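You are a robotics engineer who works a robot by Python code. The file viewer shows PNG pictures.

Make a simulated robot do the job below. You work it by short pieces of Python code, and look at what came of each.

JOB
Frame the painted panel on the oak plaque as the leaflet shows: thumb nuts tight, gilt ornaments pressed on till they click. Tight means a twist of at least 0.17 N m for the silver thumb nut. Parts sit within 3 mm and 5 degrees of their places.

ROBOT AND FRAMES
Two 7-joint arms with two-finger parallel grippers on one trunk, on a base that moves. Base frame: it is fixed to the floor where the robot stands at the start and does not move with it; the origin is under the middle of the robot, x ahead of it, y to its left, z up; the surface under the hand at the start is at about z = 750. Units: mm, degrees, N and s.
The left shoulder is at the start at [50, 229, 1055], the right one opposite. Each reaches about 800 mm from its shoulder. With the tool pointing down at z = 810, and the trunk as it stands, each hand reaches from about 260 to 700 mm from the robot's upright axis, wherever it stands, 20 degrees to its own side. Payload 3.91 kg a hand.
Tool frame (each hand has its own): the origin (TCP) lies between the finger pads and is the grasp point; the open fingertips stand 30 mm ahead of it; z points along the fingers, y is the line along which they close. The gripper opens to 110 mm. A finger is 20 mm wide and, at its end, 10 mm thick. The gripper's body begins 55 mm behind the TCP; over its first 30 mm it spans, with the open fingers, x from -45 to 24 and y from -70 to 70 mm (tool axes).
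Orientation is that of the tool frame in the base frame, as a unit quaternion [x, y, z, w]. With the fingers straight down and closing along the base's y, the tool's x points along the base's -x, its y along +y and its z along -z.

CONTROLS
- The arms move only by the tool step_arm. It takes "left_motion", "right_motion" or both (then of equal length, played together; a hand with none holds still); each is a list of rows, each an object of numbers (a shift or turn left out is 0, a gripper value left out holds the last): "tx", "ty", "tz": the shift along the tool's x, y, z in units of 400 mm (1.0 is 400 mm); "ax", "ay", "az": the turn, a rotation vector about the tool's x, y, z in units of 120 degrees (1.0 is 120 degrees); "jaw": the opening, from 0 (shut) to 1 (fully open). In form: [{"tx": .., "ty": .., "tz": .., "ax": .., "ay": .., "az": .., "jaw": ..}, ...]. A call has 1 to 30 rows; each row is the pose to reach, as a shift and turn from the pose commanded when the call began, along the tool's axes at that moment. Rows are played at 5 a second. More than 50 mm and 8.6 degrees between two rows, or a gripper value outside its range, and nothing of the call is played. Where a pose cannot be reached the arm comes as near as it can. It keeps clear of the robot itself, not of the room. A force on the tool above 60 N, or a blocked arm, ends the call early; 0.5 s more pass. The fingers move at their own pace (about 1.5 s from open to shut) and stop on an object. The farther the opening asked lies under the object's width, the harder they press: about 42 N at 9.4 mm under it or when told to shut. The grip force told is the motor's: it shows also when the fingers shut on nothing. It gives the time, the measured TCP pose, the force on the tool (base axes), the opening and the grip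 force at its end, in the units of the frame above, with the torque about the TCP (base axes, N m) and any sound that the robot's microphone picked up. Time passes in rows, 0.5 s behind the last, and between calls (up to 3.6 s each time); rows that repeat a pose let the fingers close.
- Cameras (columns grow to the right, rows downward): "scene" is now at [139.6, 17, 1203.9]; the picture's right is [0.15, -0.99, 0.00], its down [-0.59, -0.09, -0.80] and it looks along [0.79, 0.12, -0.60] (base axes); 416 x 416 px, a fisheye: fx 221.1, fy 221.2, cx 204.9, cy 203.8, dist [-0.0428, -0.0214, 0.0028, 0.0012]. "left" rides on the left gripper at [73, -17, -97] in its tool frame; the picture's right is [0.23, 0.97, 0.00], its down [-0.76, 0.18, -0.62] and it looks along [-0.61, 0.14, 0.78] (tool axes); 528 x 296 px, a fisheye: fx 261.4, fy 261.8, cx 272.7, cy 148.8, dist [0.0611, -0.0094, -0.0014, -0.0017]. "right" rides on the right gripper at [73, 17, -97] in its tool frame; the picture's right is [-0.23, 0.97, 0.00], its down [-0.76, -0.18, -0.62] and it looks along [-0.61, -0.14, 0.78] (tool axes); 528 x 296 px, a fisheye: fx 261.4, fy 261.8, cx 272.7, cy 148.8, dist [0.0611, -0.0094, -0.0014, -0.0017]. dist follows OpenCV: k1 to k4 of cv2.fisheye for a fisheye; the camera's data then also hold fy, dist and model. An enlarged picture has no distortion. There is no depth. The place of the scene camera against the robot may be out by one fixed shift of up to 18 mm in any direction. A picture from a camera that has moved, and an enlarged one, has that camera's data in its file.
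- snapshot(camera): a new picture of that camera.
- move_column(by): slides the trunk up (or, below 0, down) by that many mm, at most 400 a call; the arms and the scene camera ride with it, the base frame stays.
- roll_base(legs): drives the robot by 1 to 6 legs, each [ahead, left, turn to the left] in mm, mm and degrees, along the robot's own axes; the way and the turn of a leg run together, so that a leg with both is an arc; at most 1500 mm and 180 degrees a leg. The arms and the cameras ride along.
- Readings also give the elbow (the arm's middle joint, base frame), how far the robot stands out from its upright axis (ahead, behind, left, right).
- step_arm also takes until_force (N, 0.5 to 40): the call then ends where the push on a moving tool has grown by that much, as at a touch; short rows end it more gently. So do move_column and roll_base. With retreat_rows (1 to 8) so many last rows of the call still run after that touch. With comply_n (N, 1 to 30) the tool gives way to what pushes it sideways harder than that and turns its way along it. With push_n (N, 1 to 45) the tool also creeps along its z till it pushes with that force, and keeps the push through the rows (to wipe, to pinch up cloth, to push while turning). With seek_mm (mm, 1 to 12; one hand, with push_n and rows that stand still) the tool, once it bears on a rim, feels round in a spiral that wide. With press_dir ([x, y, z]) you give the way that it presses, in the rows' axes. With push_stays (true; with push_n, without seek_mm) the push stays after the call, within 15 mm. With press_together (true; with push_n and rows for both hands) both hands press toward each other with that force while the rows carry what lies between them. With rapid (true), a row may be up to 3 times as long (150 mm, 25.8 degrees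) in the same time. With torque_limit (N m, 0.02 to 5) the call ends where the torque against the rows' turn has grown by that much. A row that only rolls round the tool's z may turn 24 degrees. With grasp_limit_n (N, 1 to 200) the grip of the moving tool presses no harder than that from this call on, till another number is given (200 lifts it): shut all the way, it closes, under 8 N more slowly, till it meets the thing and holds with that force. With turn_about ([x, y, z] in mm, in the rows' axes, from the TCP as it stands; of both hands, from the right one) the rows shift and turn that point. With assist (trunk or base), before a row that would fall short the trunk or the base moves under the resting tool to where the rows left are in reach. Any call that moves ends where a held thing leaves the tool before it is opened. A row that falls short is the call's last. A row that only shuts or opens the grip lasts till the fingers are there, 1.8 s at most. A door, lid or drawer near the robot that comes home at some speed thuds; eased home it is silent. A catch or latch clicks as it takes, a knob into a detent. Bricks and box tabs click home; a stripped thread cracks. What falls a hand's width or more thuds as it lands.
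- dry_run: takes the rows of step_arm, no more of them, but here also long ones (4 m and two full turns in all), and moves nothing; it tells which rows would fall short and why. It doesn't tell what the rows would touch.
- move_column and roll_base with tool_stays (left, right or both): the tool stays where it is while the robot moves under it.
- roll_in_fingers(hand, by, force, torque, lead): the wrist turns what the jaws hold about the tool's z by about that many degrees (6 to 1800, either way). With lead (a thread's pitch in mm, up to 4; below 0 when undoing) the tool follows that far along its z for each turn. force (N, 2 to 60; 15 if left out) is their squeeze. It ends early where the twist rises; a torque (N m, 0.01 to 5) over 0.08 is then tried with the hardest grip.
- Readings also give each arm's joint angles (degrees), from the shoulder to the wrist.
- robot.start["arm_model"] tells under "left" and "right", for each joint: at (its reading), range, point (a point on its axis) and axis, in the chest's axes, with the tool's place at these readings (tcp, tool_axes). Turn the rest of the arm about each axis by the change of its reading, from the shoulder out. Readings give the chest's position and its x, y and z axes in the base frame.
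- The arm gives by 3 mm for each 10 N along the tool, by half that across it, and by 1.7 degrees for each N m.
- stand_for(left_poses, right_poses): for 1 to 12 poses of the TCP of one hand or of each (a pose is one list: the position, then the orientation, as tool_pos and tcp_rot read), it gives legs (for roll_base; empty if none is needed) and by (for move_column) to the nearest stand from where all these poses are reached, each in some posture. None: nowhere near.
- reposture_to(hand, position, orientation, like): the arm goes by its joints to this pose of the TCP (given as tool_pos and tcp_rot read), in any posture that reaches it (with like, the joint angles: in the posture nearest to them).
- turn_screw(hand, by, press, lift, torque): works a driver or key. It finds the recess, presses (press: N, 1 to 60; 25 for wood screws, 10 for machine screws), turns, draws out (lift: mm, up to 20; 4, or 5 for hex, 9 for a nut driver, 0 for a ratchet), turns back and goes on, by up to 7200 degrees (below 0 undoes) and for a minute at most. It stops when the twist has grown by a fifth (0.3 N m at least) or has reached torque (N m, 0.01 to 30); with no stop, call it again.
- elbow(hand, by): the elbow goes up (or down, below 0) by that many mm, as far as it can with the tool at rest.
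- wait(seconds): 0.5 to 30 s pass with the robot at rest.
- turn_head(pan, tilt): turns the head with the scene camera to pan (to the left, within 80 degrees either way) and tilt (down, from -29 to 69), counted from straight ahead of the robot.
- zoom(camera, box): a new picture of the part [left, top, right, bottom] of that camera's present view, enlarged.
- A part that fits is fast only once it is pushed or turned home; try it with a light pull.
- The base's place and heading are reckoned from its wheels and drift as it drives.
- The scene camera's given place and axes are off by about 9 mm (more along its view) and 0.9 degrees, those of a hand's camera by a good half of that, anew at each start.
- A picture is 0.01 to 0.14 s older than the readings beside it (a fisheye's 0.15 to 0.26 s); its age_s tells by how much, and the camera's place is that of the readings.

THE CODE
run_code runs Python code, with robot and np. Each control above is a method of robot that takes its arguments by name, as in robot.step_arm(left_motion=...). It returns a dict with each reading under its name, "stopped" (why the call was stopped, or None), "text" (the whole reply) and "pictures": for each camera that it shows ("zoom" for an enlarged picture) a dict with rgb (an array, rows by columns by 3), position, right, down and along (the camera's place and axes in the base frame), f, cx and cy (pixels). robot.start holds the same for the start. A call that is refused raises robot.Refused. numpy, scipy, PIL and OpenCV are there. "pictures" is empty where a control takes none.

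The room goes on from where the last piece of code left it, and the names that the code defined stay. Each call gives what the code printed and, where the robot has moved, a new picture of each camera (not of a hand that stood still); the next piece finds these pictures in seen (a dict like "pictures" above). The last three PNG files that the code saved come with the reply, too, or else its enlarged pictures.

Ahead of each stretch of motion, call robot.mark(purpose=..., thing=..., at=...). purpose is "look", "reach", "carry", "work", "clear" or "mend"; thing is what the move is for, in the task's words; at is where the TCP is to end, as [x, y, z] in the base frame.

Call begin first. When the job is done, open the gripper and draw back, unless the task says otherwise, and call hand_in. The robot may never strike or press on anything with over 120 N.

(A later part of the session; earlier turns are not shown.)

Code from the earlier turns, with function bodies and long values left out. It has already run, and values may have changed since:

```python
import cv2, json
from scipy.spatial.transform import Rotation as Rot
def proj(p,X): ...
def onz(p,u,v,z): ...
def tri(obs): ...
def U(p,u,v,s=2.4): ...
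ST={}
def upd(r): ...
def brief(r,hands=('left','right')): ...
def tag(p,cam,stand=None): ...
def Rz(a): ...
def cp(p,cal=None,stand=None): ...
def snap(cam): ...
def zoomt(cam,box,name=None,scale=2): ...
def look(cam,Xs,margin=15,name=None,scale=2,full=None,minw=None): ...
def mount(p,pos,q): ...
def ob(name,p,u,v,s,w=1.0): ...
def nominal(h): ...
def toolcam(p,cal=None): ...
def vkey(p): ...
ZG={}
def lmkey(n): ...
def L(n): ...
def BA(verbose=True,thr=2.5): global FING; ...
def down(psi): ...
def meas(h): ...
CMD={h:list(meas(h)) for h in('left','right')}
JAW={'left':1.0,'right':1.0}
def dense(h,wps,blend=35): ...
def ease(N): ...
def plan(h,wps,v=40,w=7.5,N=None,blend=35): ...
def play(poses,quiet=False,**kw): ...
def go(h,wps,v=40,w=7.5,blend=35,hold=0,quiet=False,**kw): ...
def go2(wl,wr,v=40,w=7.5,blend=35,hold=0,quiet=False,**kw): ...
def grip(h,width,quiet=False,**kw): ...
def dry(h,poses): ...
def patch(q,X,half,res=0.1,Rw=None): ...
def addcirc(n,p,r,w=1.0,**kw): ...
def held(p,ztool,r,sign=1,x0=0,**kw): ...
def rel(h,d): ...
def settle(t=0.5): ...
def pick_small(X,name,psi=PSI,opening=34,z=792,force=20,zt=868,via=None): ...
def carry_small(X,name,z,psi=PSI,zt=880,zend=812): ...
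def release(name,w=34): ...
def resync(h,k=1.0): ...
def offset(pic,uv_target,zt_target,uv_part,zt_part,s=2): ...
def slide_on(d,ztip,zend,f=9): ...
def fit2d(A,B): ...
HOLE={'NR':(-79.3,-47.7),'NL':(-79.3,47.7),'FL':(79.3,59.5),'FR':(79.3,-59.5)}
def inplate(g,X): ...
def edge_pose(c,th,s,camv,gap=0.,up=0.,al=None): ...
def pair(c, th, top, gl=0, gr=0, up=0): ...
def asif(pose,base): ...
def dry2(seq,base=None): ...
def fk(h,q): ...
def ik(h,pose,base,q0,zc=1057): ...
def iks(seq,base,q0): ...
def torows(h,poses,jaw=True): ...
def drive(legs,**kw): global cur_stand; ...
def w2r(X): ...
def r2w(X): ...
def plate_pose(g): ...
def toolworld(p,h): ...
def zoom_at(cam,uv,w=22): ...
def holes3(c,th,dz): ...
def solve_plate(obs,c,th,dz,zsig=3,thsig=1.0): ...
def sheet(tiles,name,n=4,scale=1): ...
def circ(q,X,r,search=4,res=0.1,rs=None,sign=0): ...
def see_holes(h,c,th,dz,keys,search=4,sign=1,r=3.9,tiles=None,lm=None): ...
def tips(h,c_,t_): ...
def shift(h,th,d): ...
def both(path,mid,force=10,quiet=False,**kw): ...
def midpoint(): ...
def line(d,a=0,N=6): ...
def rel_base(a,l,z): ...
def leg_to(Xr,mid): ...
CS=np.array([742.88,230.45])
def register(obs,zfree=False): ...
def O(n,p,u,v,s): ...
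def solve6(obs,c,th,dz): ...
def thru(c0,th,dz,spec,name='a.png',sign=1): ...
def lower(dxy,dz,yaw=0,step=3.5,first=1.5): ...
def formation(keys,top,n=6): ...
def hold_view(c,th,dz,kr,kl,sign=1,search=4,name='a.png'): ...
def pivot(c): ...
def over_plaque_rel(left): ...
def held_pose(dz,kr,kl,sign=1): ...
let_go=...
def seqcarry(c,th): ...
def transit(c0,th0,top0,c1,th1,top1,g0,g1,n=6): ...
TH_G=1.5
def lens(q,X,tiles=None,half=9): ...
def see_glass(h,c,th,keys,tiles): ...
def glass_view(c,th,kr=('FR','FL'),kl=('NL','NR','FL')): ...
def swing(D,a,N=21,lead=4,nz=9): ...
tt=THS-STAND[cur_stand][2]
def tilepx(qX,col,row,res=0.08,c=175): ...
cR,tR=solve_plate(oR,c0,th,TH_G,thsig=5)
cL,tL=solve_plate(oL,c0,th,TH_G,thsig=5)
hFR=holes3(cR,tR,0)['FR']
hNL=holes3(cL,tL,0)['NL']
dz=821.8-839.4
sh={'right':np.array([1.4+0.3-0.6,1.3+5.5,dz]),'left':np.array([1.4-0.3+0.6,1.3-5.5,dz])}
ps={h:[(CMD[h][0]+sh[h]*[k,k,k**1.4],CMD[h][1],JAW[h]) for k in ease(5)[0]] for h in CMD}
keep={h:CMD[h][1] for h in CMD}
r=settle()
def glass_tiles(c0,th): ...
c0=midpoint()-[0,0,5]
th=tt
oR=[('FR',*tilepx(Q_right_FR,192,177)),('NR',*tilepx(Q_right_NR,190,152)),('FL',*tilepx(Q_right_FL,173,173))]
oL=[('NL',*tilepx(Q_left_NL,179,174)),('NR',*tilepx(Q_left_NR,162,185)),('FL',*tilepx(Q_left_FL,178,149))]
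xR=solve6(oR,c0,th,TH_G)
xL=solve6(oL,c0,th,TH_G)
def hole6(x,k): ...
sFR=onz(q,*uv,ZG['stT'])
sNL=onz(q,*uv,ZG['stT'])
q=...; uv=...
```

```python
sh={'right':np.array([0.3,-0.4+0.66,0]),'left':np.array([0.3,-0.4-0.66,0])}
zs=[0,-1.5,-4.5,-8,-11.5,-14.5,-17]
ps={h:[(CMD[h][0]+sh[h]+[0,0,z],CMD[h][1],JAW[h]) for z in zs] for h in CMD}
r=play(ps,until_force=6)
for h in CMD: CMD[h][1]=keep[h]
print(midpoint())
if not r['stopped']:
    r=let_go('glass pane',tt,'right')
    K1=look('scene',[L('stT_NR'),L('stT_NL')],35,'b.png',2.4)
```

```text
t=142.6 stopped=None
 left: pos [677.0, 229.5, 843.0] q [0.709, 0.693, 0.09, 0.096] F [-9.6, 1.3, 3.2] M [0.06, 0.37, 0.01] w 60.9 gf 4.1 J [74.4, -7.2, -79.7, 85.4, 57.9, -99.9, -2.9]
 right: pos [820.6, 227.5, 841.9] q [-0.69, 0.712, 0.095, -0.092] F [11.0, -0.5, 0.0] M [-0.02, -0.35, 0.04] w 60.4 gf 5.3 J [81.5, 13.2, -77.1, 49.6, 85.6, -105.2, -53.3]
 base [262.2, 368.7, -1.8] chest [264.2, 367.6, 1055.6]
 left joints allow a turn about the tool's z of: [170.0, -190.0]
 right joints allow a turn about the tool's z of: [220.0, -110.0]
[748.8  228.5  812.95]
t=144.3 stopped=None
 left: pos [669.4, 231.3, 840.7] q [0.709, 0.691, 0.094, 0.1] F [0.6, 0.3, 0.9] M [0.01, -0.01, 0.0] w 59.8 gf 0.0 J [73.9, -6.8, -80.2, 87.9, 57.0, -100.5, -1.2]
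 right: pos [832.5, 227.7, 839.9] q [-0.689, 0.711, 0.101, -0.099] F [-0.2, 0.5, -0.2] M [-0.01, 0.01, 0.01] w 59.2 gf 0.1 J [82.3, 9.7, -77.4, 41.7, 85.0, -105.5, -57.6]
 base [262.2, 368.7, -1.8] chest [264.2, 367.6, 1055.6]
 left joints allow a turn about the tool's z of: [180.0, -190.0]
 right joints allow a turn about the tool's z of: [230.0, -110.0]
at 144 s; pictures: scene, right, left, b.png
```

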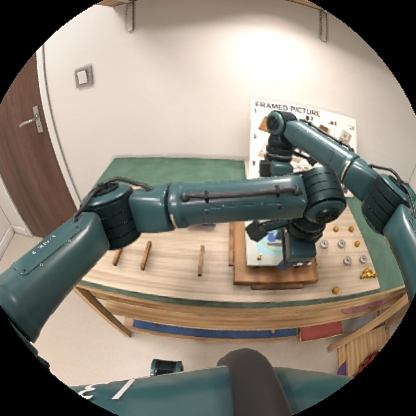

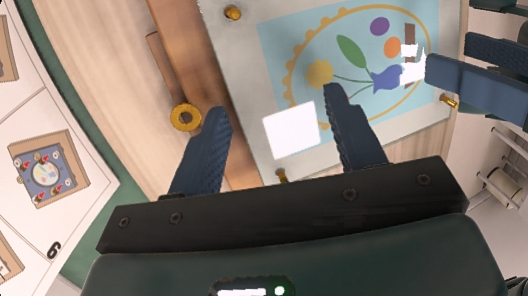

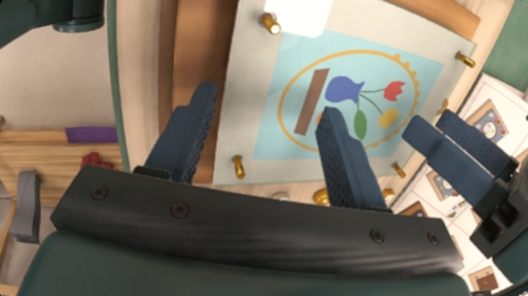

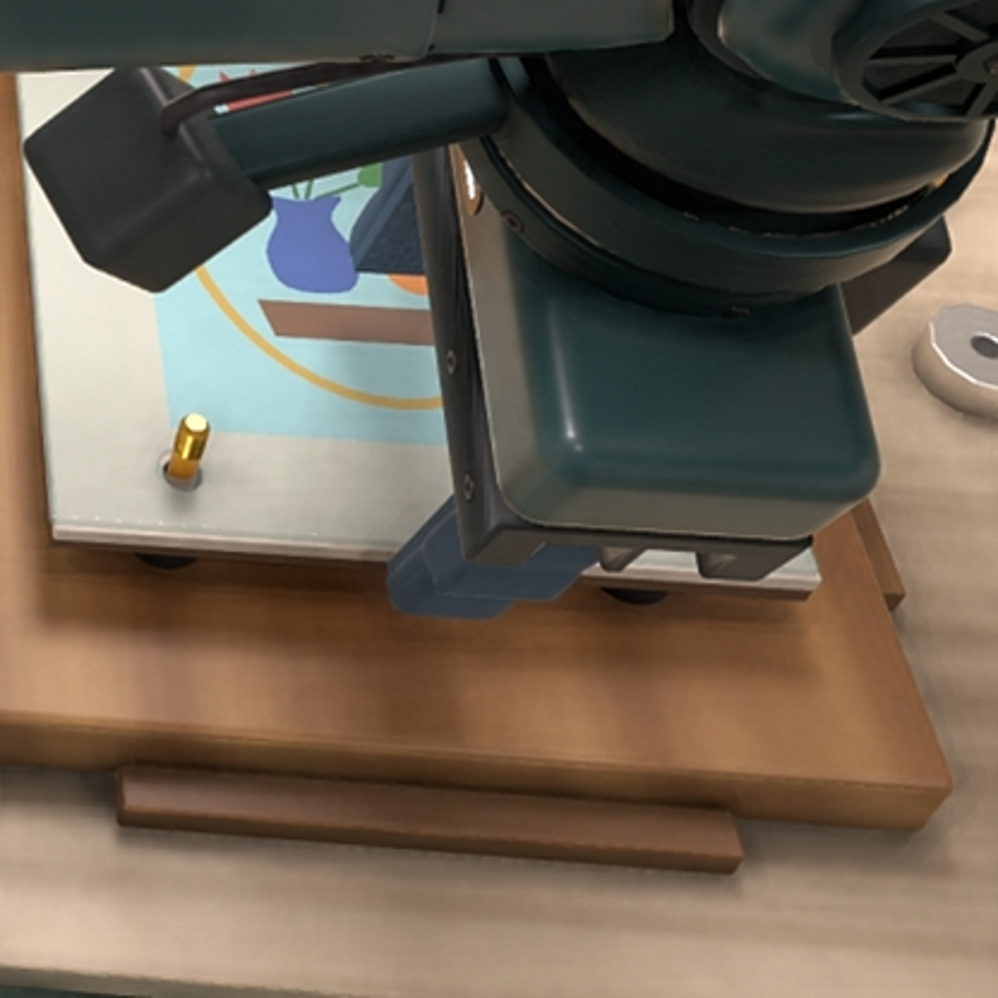

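```python
cu,thu=plate_pose('blue'); TH_U=ZG['blue']-cu[2]; print(cu,thu,TH_U)
cs=w2r([*CS,809])
keys=[(cs,tt,10,10),(cs+[0,0,38],tt,10,10),(cu+[0,0,70],thu,10,10),(cu+[0,0,2],thu,7,7)]
wl,wr=formation(keys,'right'); wl=wl[0:]; wr=wr[0:]
t=dry2([{'left':a[:2],'right':b_[:2]} for a,b_ in zip(wl,wr)]+[pair(cu+[0,0,-2],thu,'right',-3,-3),pair(cu+[0,0,70],thu,'right',-3,-3)])['text']
if t.startswith('every'):
    robot.mark(purpose='reach',thing='blue mat',at=[862,397,803])
    r=go2(wl,wr,v=32,w=7.5,blend=20,quiet=True); r=settle(); brief(r)
    cR,tR,tipR,cL,tL,tipL,oR,oL=hold_view(cu,thu,TH_U,['FR','NR'],['NL','NR','FL'])
```

```text
[865.28 467.8  772.72] -91.63327754070782 5.716847672574318
every row is in reach
t=149.0 stopped=None
 left: pos [866.2, 546.8, 808.2] q [0.99, -0.013, 0.002, 0.14] F [0.5, 0.4, 0.2] M [0.02, -0.01, 0.0] w 59.8 gf 0.1 J [74.1, 30.2, -71.8, 59.5, 87.4, -83.8, -153.6]
 right: pos [862.5, 389.9, 805.2] q [0.014, 0.99, 0.143, 0.004] F [0.8, -0.1, -0.3] M [0.01, -0.01, 0.02] w 59.2 gf 0.1 J [77.1, -3.9, -73.2, 36.8, 81.1, -79.6, 37.7]
 base [262.2, 368.7, -1.8] chest [264.9, 367.2, 1060.4]
right FR off [ 0.2 -0.7] r 4.0 s 3.53
right NR off [ 0.4 -0.9] r 3.8 s 3.13
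plate [865.61 467.03 772.57 -91.71] d [ 0.33 -0.77 -0.15 -0.08] res 0.0009530556986991151
right pad tip in plate frame [97.08 -0.64 -4.52]
left NL off [ 0.7 -1.1] r 3.9 s 3.98
left NR off [ 1.  -1.2] r 3.9 s 3.39
left FL off [ 1.1 -0.4] r 3.8 s 3.61
plate [866.1  466.51 772.3  -91.49] d [ 0.82 -1.29 -0.42  0.14] res 0.08303284409092214
left pad tip in plate frame [-100.68   -1.73   -1.21]
at 149 s; pictures: scene, right, left, a.png
```

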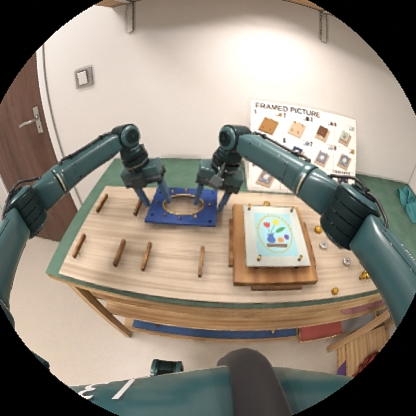

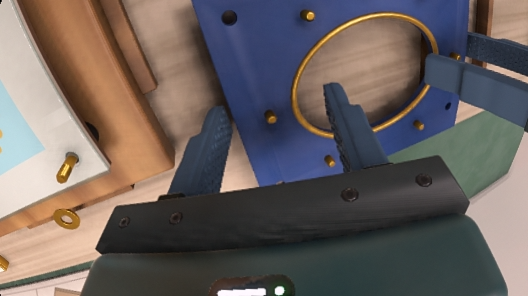

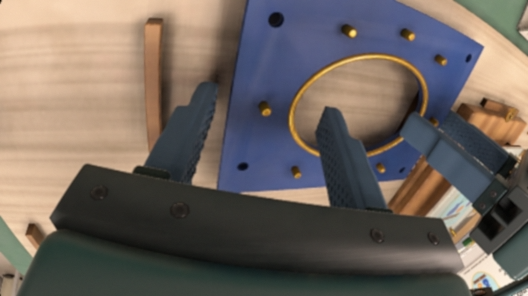

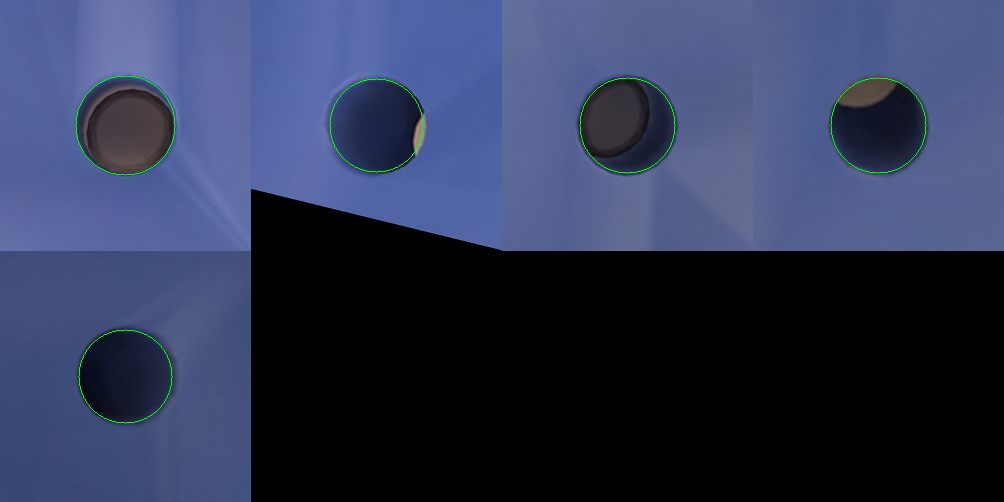

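```python
r=go2([(shift('left',tL,np.array([-94.0,0,-6.5])-tipL),)],[(shift('right',tR,np.array([94.0,0,-6.5])-tipR),)],v=3.5,quiet=True)
r=both([([0,0,0],0)]*6,midpoint(),12)
cR,tR,tipR,cL,tL,tipL,oR,oL=hold_view(cR,tR,TH_U,['FR','NR'],['NL','NR','FL'])
```

```text
t=151.7 stopped=None
 left: pos [867.1, 539.2, 800.9] q [0.991, -0.011, 0.002, 0.131] F [1.4, 12.6, -0.1] M [0.35, 0.02, -0.01] w 61.2 gf 5.7 J [73.7, 28.5, -72.3, 58.7, 86.0, -83.4, -152.6]
 right: pos [864.3, 397.6, 802.2] q [0.017, 0.991, 0.133, 0.002] F [-0.6, -12.5, -0.3] M [-0.38, 0.01, 0.06] w 60.4 gf 6.1 J [77.6, -7.0, -73.3, 32.1, 80.4, -79.7, 36.7]
 base [262.2, 368.7, -1.8] chest [264.9, 367.2, 1060.4]
 left joints allow a turn about the tool's z of: [20.0, -320.0]
 right joints allow a turn about the tool's z of: [130.0, -210.0]
right FR off [1.3 1.6] r 3.9 s 3.44
right NR off [0.3 1. ] r 3.8 s 3.08
plate [866.53 469.   771.99 -91.38] d [ 0.92  1.97 -0.58  0.33] res 0.003115911638280712
right pad tip in plate frame [92.65 -0.75 -6.69]
left NL off [0.5 2.3] r 4.0 s 3.87
left NR off [0.2 1.4] r 3.9 s 3.3
left FL off [2.2 2.1] r 3.8 s 3.65
plate [866.98 468.93 772.84 -91.12] d [1.37 1.91 0.27 0.6 ] res 0.05800712297882065
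left pad tip in plate frame [-92.01  -0.96  -8.86]
at 152 s; pictures: scene, right, left, a.png
```

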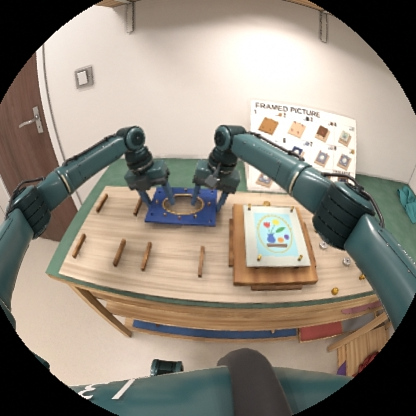

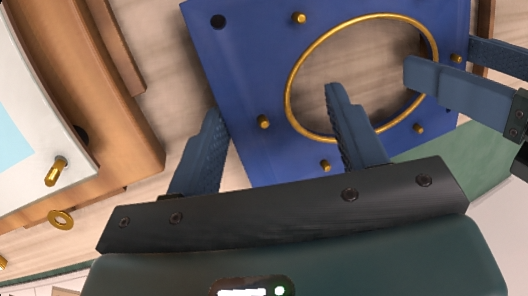

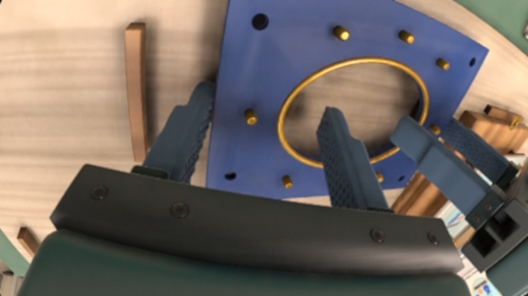

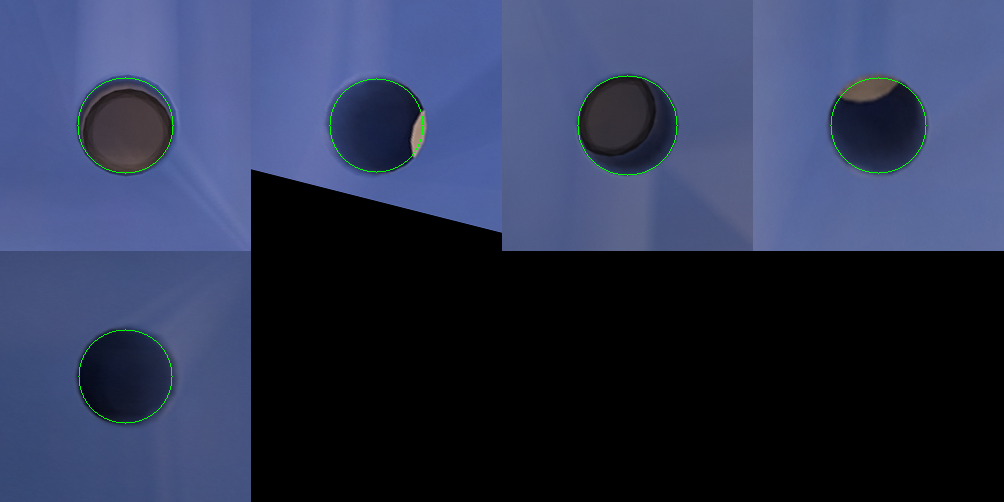

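```python
robot.mark(purpose='carry',thing='blue mat',at=[818,228,843])
c0=(cR+cL)/2; t0=(tR+tL)/2; tgt=w2r([*CS,845]); D=(tgt-c0)*[0.55,0.42,1]
r=both(swing(D,45,N=15,lead=4),pivot(c0),12); r=settle()
c1,t1=held_pose(TH_U,['FR','NR'],['NL','NR','FL']); print(c1,t1,c0+D,t0+45)
```

```text
t=156.0 stopped=None
 left: pos [755.2, 419.9, 871.9] q [0.922, 0.364, 0.047, 0.12] F [-8.6, 8.3, -0.1] M [0.26, 0.21, -0.09] w 61.3 gf 6.8 J [75.2, 29.1, -71.8, 99.6, 73.3, -88.8, -68.6]
 right: pos [851.7, 314.8, 878.2] q [-0.364, 0.922, 0.123, -0.048] F [9.0, -8.7, 0.7] M [-0.26, -0.32, -0.05] w 60.7 gf 5.8 J [83.6, 1.2, -68.9, 36.1, 84.3, -99.7, -9.9]
 base [262.2, 368.7, -1.8] chest [265.0, 367.3, 1060.4]
 left joints allow a turn about the tool's z of: [100.0, -250.0]
 right joints allow a turn about the tool's z of: [180.0, -160.0]
right FR off [0.9 0.8] r 4.1 s 2.81
right NR off [0.5 1.6] r 3.9 s 3.14
plate [804.35 367.98 846.24 -47.42] d [ 0.95  0.73  0.74 -0.06] res 0.002468874364733544
right pad tip in plate frame [92.63 -0.89 -5.03]
left NL off [-0.3  2. ] r 4.1 s 2.61
left NR off [0.  2.5] r 3.9 s 2.99
left FL off [ 0.5 -0.1] r 3.9 s 3.45
plate6 xyz yaw pitch roll [802.9  368.73 845.66 -47.53  -0.8   -0.23] res 0.009693679196662162
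left pad tip in plate frame [-91.83  -1.1  -10.6 ]
[803.62 368.36 845.95] -47.475416860054224 [802.04 368.62 845.  ] -46.24659447632695
at 156 s; pictures: scene, right, left, c.png
```

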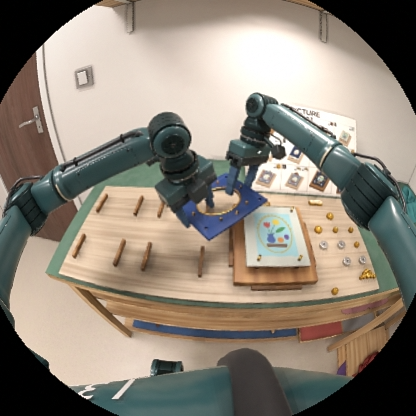

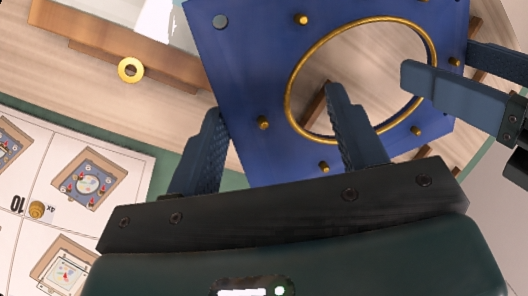

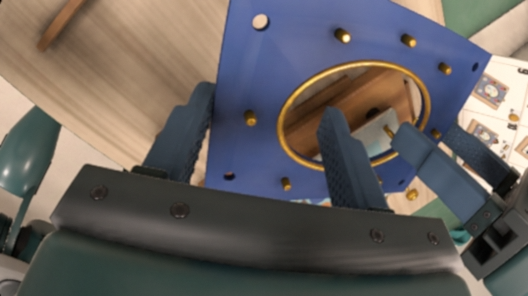

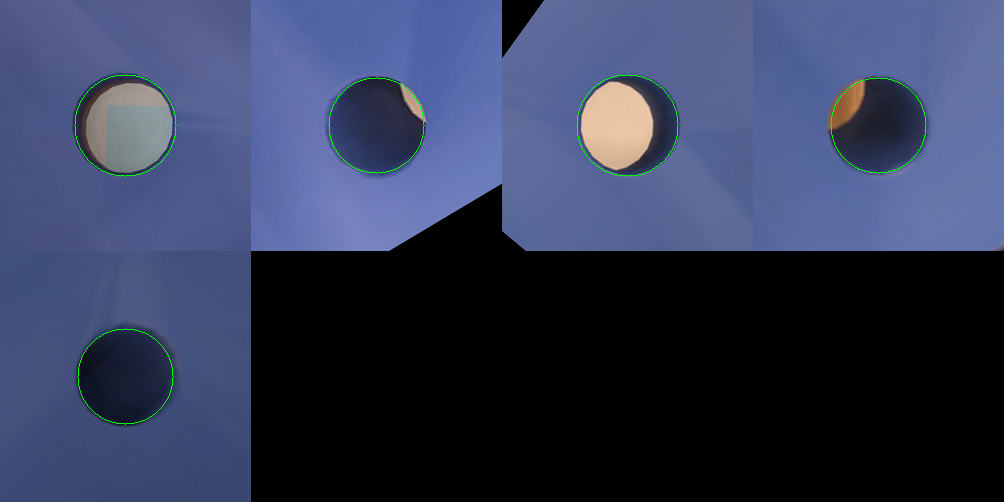

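```python
def both(path,mid,force=10,quiet=False,extra=None,**kw):
    m={}; n=len(path); ks=ease(n)[0]
    for h in('left','right'):
        Q=CMD[h][1]; ex=np.array((extra or {}).get(h,[0,0,0]),float)
        m[h+'_motion']=[dict(zip(('tx','ty','tz','ax','ay','az'),map(float,np.r_[Q.inv().apply(np.array(d,float)+ex*k)/400,Q.inv().apply([0,0,a])/120]))) for (d,a),k in zip(path,ks)]
    ta=[float(x) for x in CMD['right'][1].inv().apply(np.array(mid)-meas('right')[0])]
    if force: kw.update(push_n=force,press_together=True)
    old={h:meas(h)[1] for h in CMD}
    r=upd(robot.step_arm(**m,turn_about=ta,**kw))
    for h in CMD:
        a=path[-1][1] if not r['stopped'] else np.degrees((meas(h)[1]*old[h].inv()).as_rotvec()[2])
        Q=Rot.from_euler('z',a,degrees=True)*CMD[h][1]; resync(h); CMD[h][1]=Q
    if not quiet: brief(r)
    return r
D=w2r([*CS,843])-c1
r=both(line(D,45.3,15),pivot(c1),12,extra={'left':[0,-2,3],'right':[0,2,-3]}); r=settle()
c1,t1=held_pose(TH_U,['FR','NR'],['NL','NR','FL']); print(c1,t1,w2r([*CS,843]),tt)
K1=look('scene',[L('stT_NR'),L('stT_NL'),L('stT_NL')+[0,0,30]],30,'b.png',2.4)
```

```text
t=160.0 stopped=None
 left: pos [676.2, 230.1, 872.3] q [0.712, 0.69, 0.093, 0.09] F [-12.0, 0.5, 0.2] M [0.04, 0.33, 0.07] w 61.3 gf 6.2 J [76.1, -8.4, -76.5, 84.9, 59.1, -103.7, -4.3]
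 right: pos [818.5, 229.6, 872.0] q [-0.691, 0.711, 0.093, -0.093] F [13.6, -1.6, -1.2] M [0.0, -0.35, 0.02] w 60.7 gf 6.4 J [81.7, 13.3, -71.3, 51.6, 82.4, -110.1, -51.9]
 base [262.2, 368.7, -1.8] chest [264.9, 367.2, 1060.4]
 left joints allow a turn about the tool's z of: [150.0, -180.0]
 right joints allow a turn about the tool's z of: [220.0, -120.0]
right FR off [-0.4  0.3] r 4.1 s 2.68
right NR off [-4.   2.7] r 3.6 s 1.21
plate [747.8  230.67 845.66  -0.94] d [ 0.4   0.92  3.06 -0.74] res 0.011043607091787637
right pad tip in plate frame [ 92.09  -0.4  -10.71]
left NL off [-0.3  1.8] r 4.1 s 3.07
left NR off [-0.4 -1.3] r 4.0 s 2.57
left FL off [-4.   1.3] r 3.8 s 3.34
plate6 xyz yaw pitch roll [746.36 231.21 843.25  -0.56   1.15  -1.17] res 0.006540223948111092
left pad tip in plate frame [-91.92  -1.14  -7.7 ]
[747.08 230.94 844.46] -0.7492668948682825 [749.09 230.05 843.  ] -1.6352157643210266
at 160 s; pictures: scene, right, left, c.png, b.png
```

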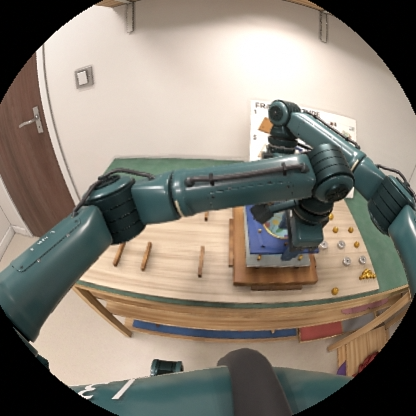

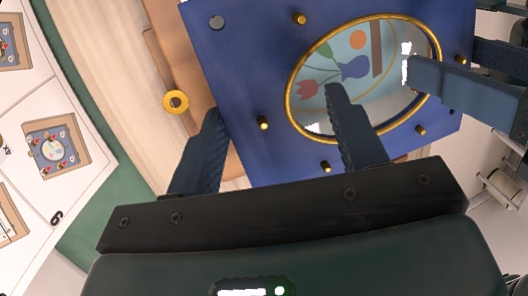

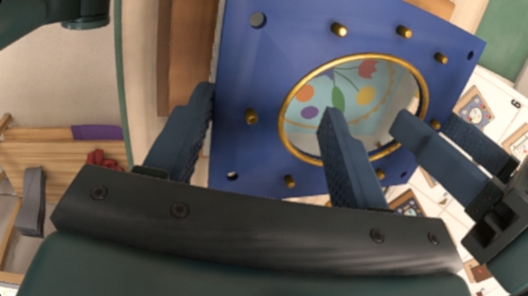

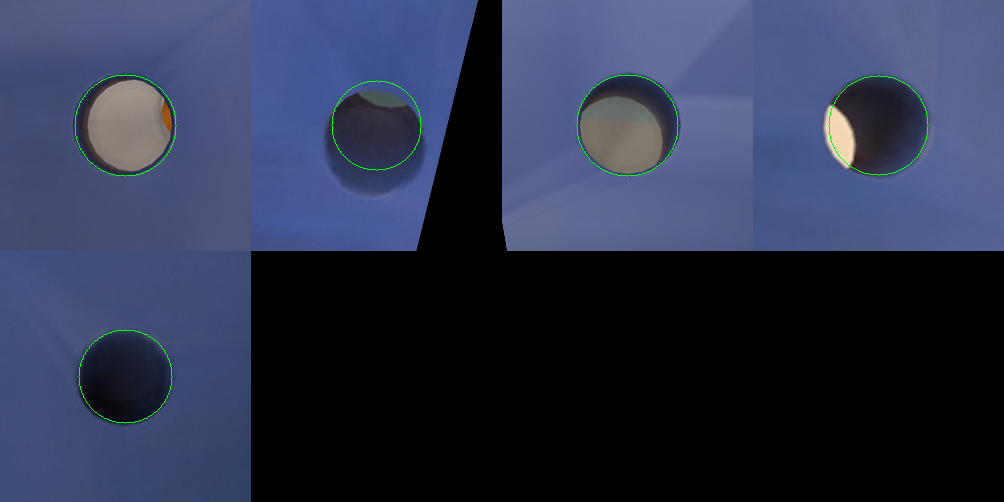

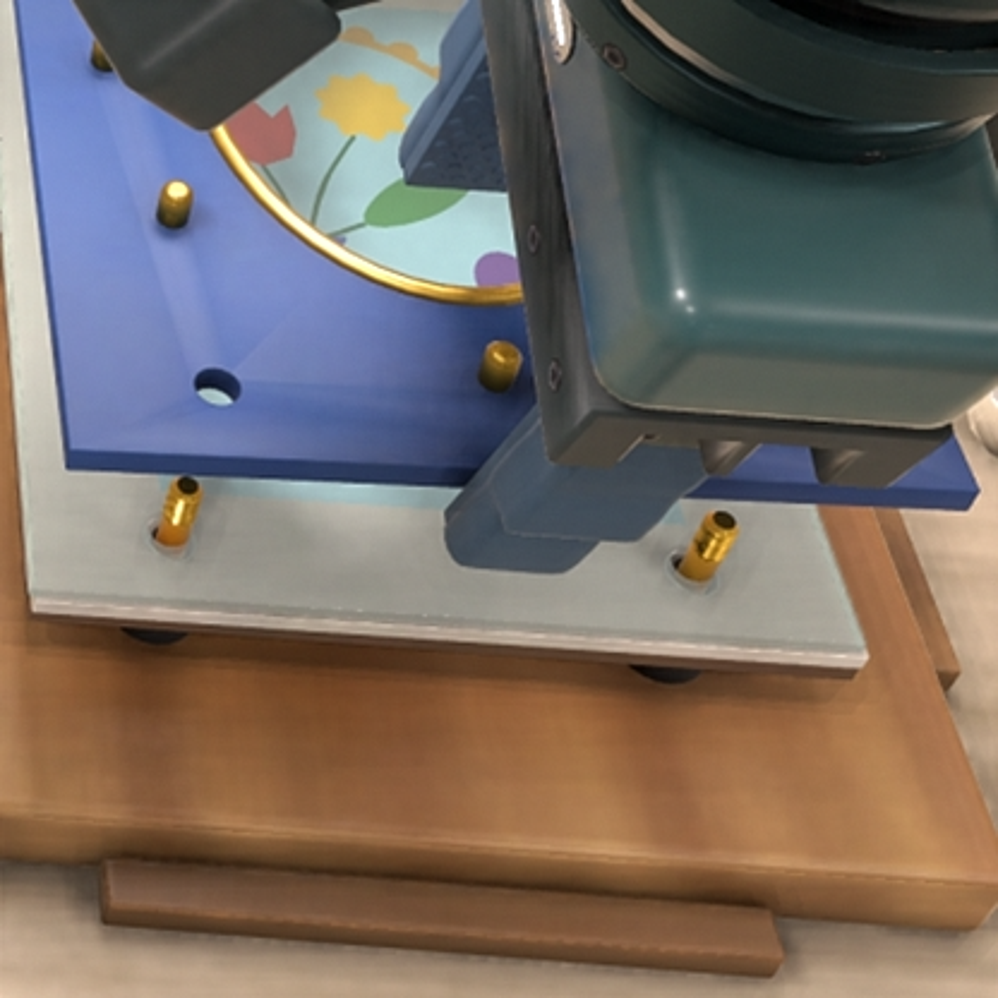

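```python
D=np.array([748.8-746.6,229.8-231.0,823.6-843.2])
r=both(line(D,0,5),pivot(c1),12,extra={'left':[0,1.6,0],'right':[0,-1.6,0.7]},quiet=True); r=settle(); brief(r)
def thru(c0,th,dz,spec,name='a.png',sign=1,search=7):
    T=[]; res={}; T2=[]
    for h,keys in spec.items():
        o=see_holes(h,c0,th,dz,keys,sign=sign,search=search,tiles=T2); x=solve6(o,c0,th,dz); tips(h,x[:3],x[3])
        k,q,uv=o[0]; X=hole6(x,k); print(k,'hole bottom',X); X[2]=ZG['stT']; res[h]=(x,q,X)
        im,d=patch(q,X,8,0.032); im=(255*(im/255.)**0.7).astype(np.uint8); cv2.drawMarker(im,(250,250),(0,255,0),cv2.MARKER_CROSS,14,1); cv2.circle(im,(250,250),int(2/0.032),(0,255,0),1); T.append(im)
    sheet(T2,'b.png'); sheet(T,name,2); return res
res=thru(midpoint()+[0,0,1],tt,TH_U,{'right':['FR','NR'],'left':['NL','NR','FL']})
```

```text
t=162.3 stopped=None
 left: pos [678.0, 230.4, 853.7] q [0.712, 0.69, 0.093, 0.091] F [-11.8, 0.8, -1.4] M [0.01, 0.32, 0.06] w 61.3 gf 6.0 J [74.3, -7.9, -78.1, 84.6, 57.5, -101.7, -4.4]
 right: pos [820.4, 225.7, 853.1] q [-0.691, 0.71, 0.094, -0.092] F [12.0, 0.1, -0.4] M [-0.02, -0.36, -0.04] w 60.8 gf 6.1 J [80.0, 13.2, -71.7, 50.6, 81.3, -108.2, -53.0]
 base [262.2, 368.7, -1.8] chest [264.9, 367.2, 1060.4]
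right FR off [0.6 0.4] r 4.0 s 3.01
right NR off [-2.4  0.6] r 4.0 s 2.55
plate6 xyz yaw pitch roll [749.7  228.09 826.44  -1.55   0.35  -0.46] res 0.001641394690902497
right pad tip in plate frame [ 92.26  -0.49 -10.23]
FR hole bottom [827.65 166.25 826.43]
left NL off [-1.2  1.8] r 4.0 s 3.48
left NR off [-0.6 -0.5] r 4.0 s 2.55
left FL off [-5.4  2.6] r 3.7 s 3.71
plate6 xyz yaw pitch roll [747.83 230.05 824.91  -1.52   1.05  -1.  ] res 0.005661234030764631
left pad tip in plate frame [-91.69  -1.16  -8.1 ]
NL hole bottom [669.52 279.94 825.54]
at 162 s; pictures: scene, right, left, b.png, a.png
```

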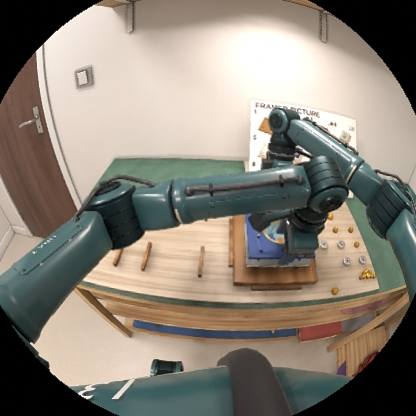

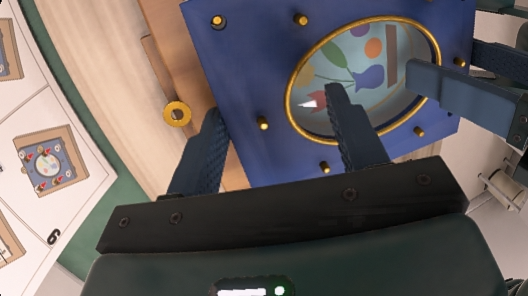

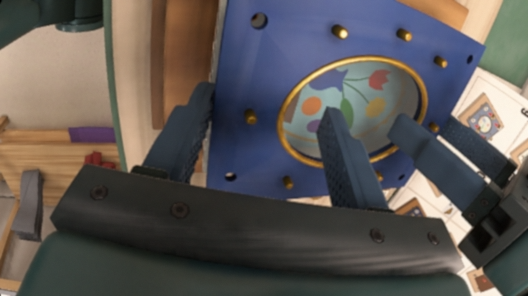

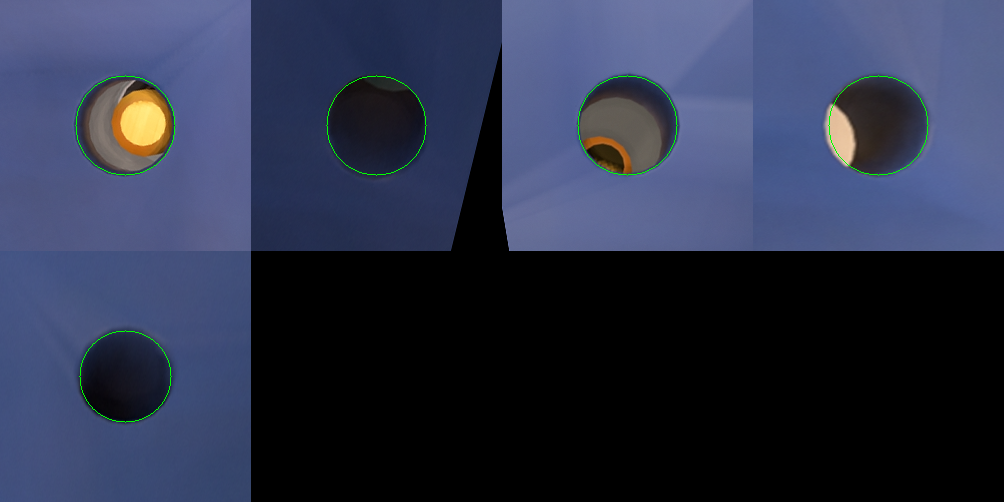

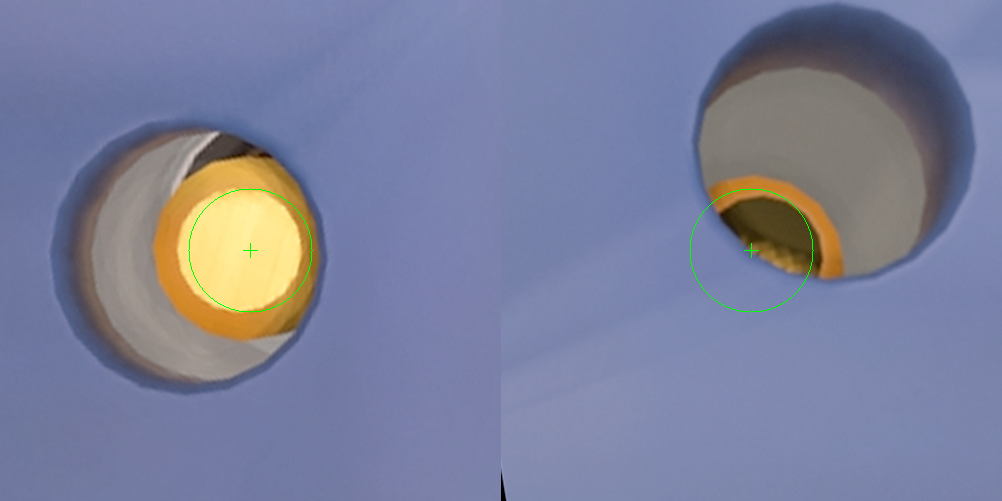

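```python
r=both(lower((-0.15,0),-10.5,step=2.5),pivot(midpoint()),10,extra={'left':[0,-0.3,0],'right':[0,0.3,0]},until_force=6)
r=settle()
T=[]
for h,k in (('right','FR'),('left','NL')):
    p=zoom_at(h,proj(toolworld(snap(h),h),w2r(L('stT_'+k)))[0]); T.append(p['rgb'])
p=zoom_at('left',proj(toolworld(snap('left'),'left'),w2r(L('stT_NR')))[0]); T.append(p['rgb'])
p=zoom_at('left',proj(toolworld(snap('left'),'left'),w2r(L('stT_FL')))[0]); T.append(p['rgb'])
sheet(T,'a.png',2)
```

```text
t=163.8 stopped=None
 left: pos [679.3, 229.7, 843.1] q [0.712, 0.69, 0.094, 0.091] F [-10.9, 0.0, 0.2] M [0.01, 0.28, 0.08] w 60.8 gf 5.3 J [73.4, -7.9, -79.0, 84.3, 56.5, -100.8, -4.3]
 right: pos [820.6, 227.7, 843.1] q [-0.69, 0.712, 0.095, -0.093] F [10.8, -0.3, -0.6] M [0.01, -0.29, 0.04] w 60.1 gf 5.3 J [79.1, 12.9, -71.9, 49.9, 80.8, -107.4, -53.6]
 base [262.2, 368.7, -1.8] chest [265.0, 367.2, 1060.4]
 left joints allow a turn about the tool's z of: [170.0, -190.0]
 right joints allow a turn about the tool's z of: [220.0, -110.0]
at 164 s; pictures: scene, right, left, a.png
```

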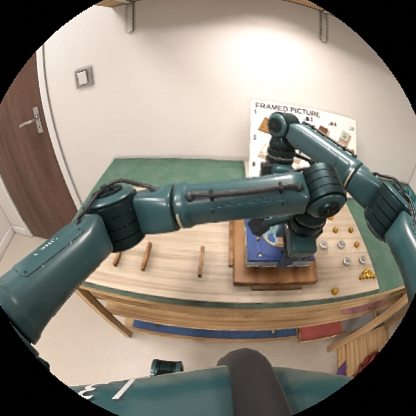

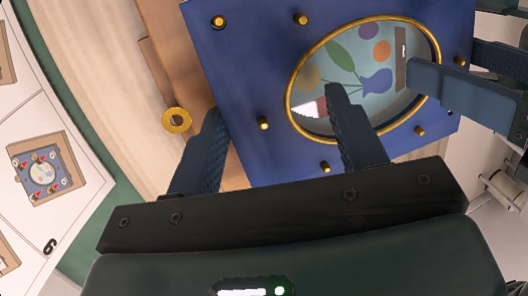

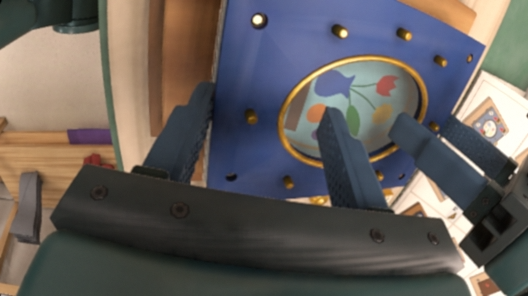

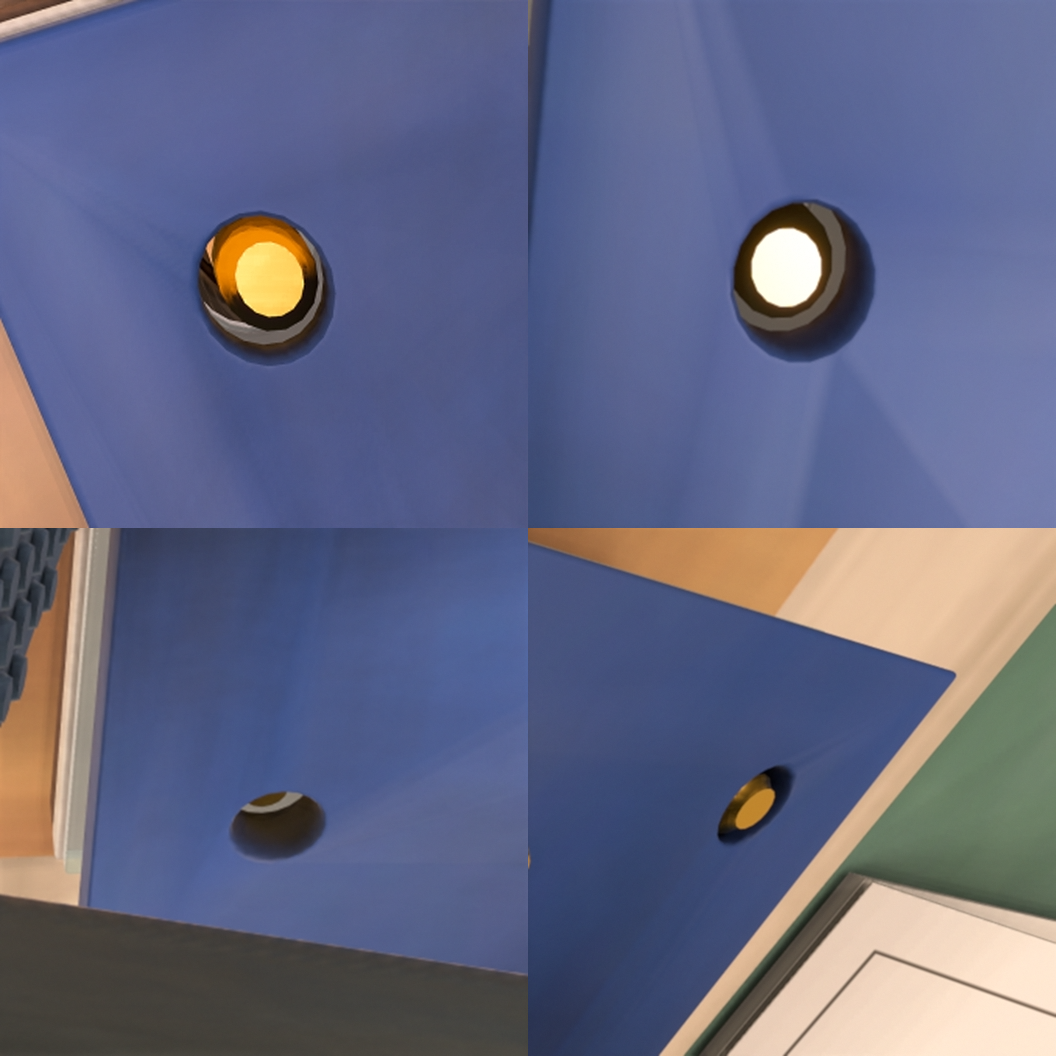

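```python
r=let_go('blue mat',tt,'right',out=15,ks=(0.12,0.22,0.3,0.37,0.44,0.52,0.65,0.82,1))
r=settle()
K1=look('scene',[L('stT_NR'),L('stT_NL')],35,'b.png',2.4)
T=[]
c0=w2r([*CS,805.5])
for h,ks in (('right',['FR','NR']),('left',['NL','NR','FL'])):
    o=see_holes(h,c0,tt,TH_U,ks,tiles=T); solve6(o,c0,tt,TH_U)
sheet(T,'a.png')
```

```text
t=166.4 stopped=None
 left: pos [668.3, 233.5, 843.4] q [0.709, 0.691, 0.101, 0.097] F [0.2, 0.2, -0.2] M [0.03, 0.02, 0.01] w 59.6 gf 0.1 J [72.9, -7.4, -79.4, 87.3, 55.8, -101.9, -1.9]
 right: pos [832.6, 227.4, 842.7] q [-0.691, 0.709, 0.101, -0.099] F [-0.4, 0.1, -0.3] M [0.0, -0.04, 0.0] w 59.0 gf 0.0 J [80.4, 9.3, -72.4, 41.8, 80.1, -107.4, -58.1]
 base [262.2, 368.7, -1.8] chest [264.9, 367.3, 1060.4]
 left joints allow a turn about the tool's z of: [180.0, -180.0]
 right joints allow a turn about the tool's z of: [230.0, -110.0]
right FR off [0.2 0.4] r 3.9 s 2.17
right NR off [ 2.5 -0.3] r 3.9 s 2.31
plate6 xyz yaw pitch roll [749.05 230.45 804.28  -1.5   -0.34   0.35] res 0.001519591916182216
left NL off [-1.   1.3] r 4.1 s 2.35
left NR off [-0.6  2.9] r 4.1 s 2.23
left FL off [-4.  2.] r 4.0 s 2.45
plate6 xyz yaw pitch roll [748.91 231.38 803.34  -1.36   0.17   0.15] res 0.003291316161280534
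at 167 s; pictures: scene, right, left, b.png, a.png
```

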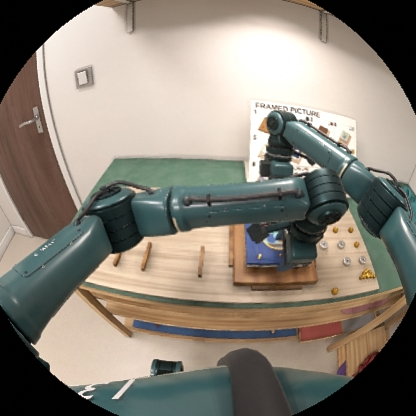

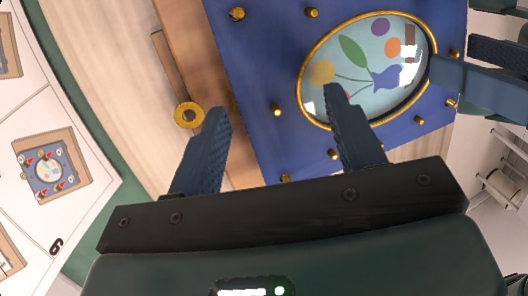

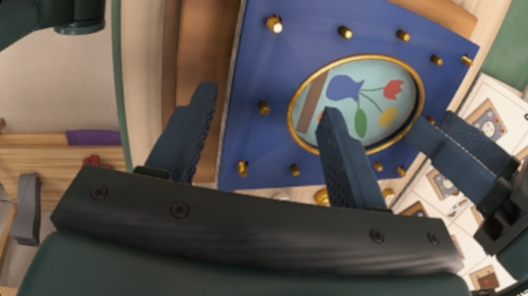

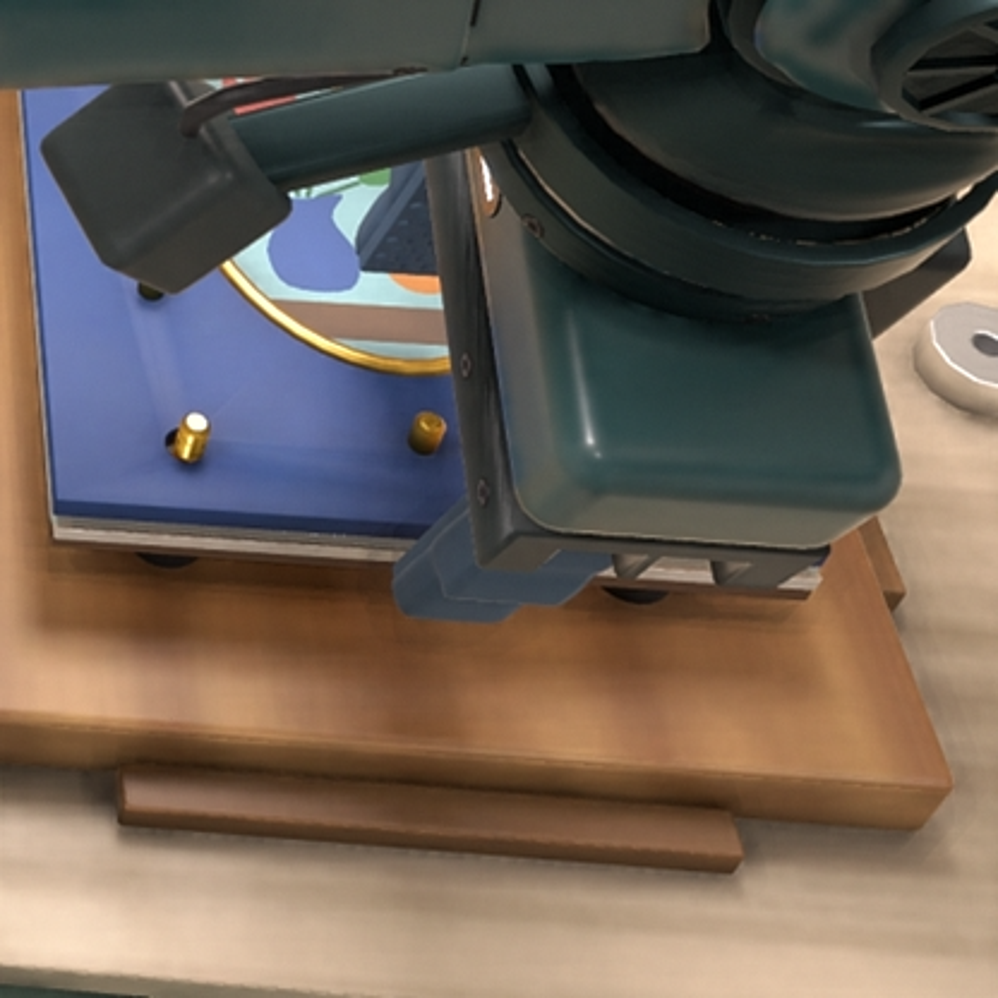

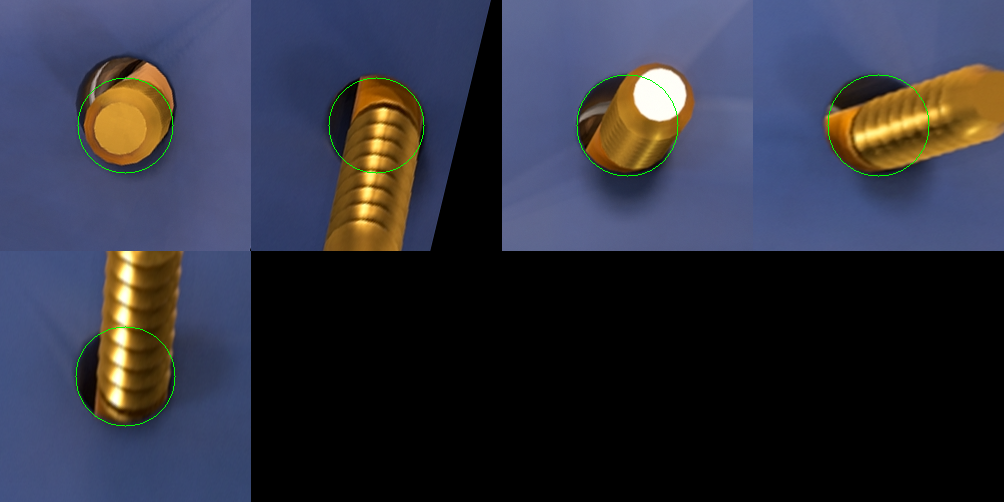

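```python
robot.mark(purpose='reach',thing='silver thumb nut',at=[732,80,792])
pl,pr=CMD['left'][0],CMD['right'][0]
Rpark=Rot.from_euler('x',-28,degrees=True)*down(-92)
wl=[(pl+[-4,0,45],None,60),(rel_base(410,120,915),Rot.from_euler('x',-12,degrees=True)*down(-92),60),(rel_base(440,290,935),Rpark,60)]
wr=[(pr+[4,0,45],None,55),(pr+[-5,-10,52],down(70),50),(w2r(L('nut_2'))*[1,1,0]+[5,120,885],down(-2),44)]
t=dry2([{'left':(a[0],a[1] or CMD['left'][1]),'right':(b_[0],b_[1] or CMD['right'][1])} for a,b_ in zip(wl,wr)] if False else [{'left':(a[0],a[1] if a[1] is not None else CMD['left'][1]),'right':(b_[0],b_[1] if b_[1] is not None else CMD['right'][1])} for a,b_ in zip(wl,wr)])['text']
if t.startswith('every'):
    r=go2(wl,wr,v=40,quiet=True); print(r['stopped'])
    r=drive([[0,-120,0]]); r=upd(robot.turn_head(pan=-10,tilt=45)); r=settle()
    for h in CMD: resync(h)
    N1=zoomt('scene',[135,175,235,280],'a.png',2.4); N2=zoomt('scene',[220,190,320,290],'b.png',2.4)
    N3=look('left',[[*CS,812]],95,'c.png',2)
```

```text
every row is in reach
None
t=172.3 stopped=None
 left: pos [710.5, 524.9, 936.4] q [0.697, 0.675, -0.168, 0.174] F [0.4, -0.6, 0.0] M [-0.02, 0.05, -0.02] w 59.6 gf 0.0 J [67.9, 66.6, -53.6, 101.2, 107.7, -91.2, -55.5]
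 right: pos [738.1, 83.2, 883.9] q [0.016, 1.0, 0.0, 0.001] F [-0.5, -0.7, -0.4] M [-0.02, 0.02, 0.03] w 44.9 gf 0.0 J [79.9, 36.0, -73.4, 96.3, 82.9, -101.3, 58.7]
 base [264.4, 248.4, -1.4] chest [261.2, 251.0, 1058.3]
{'left': array([712.17, 526.83, 935.4 ]), 'right': array([744.55,  83.26, 884.64])}
at 174 s; pictures: scene, right, left, a.png, b.png, c.png
```

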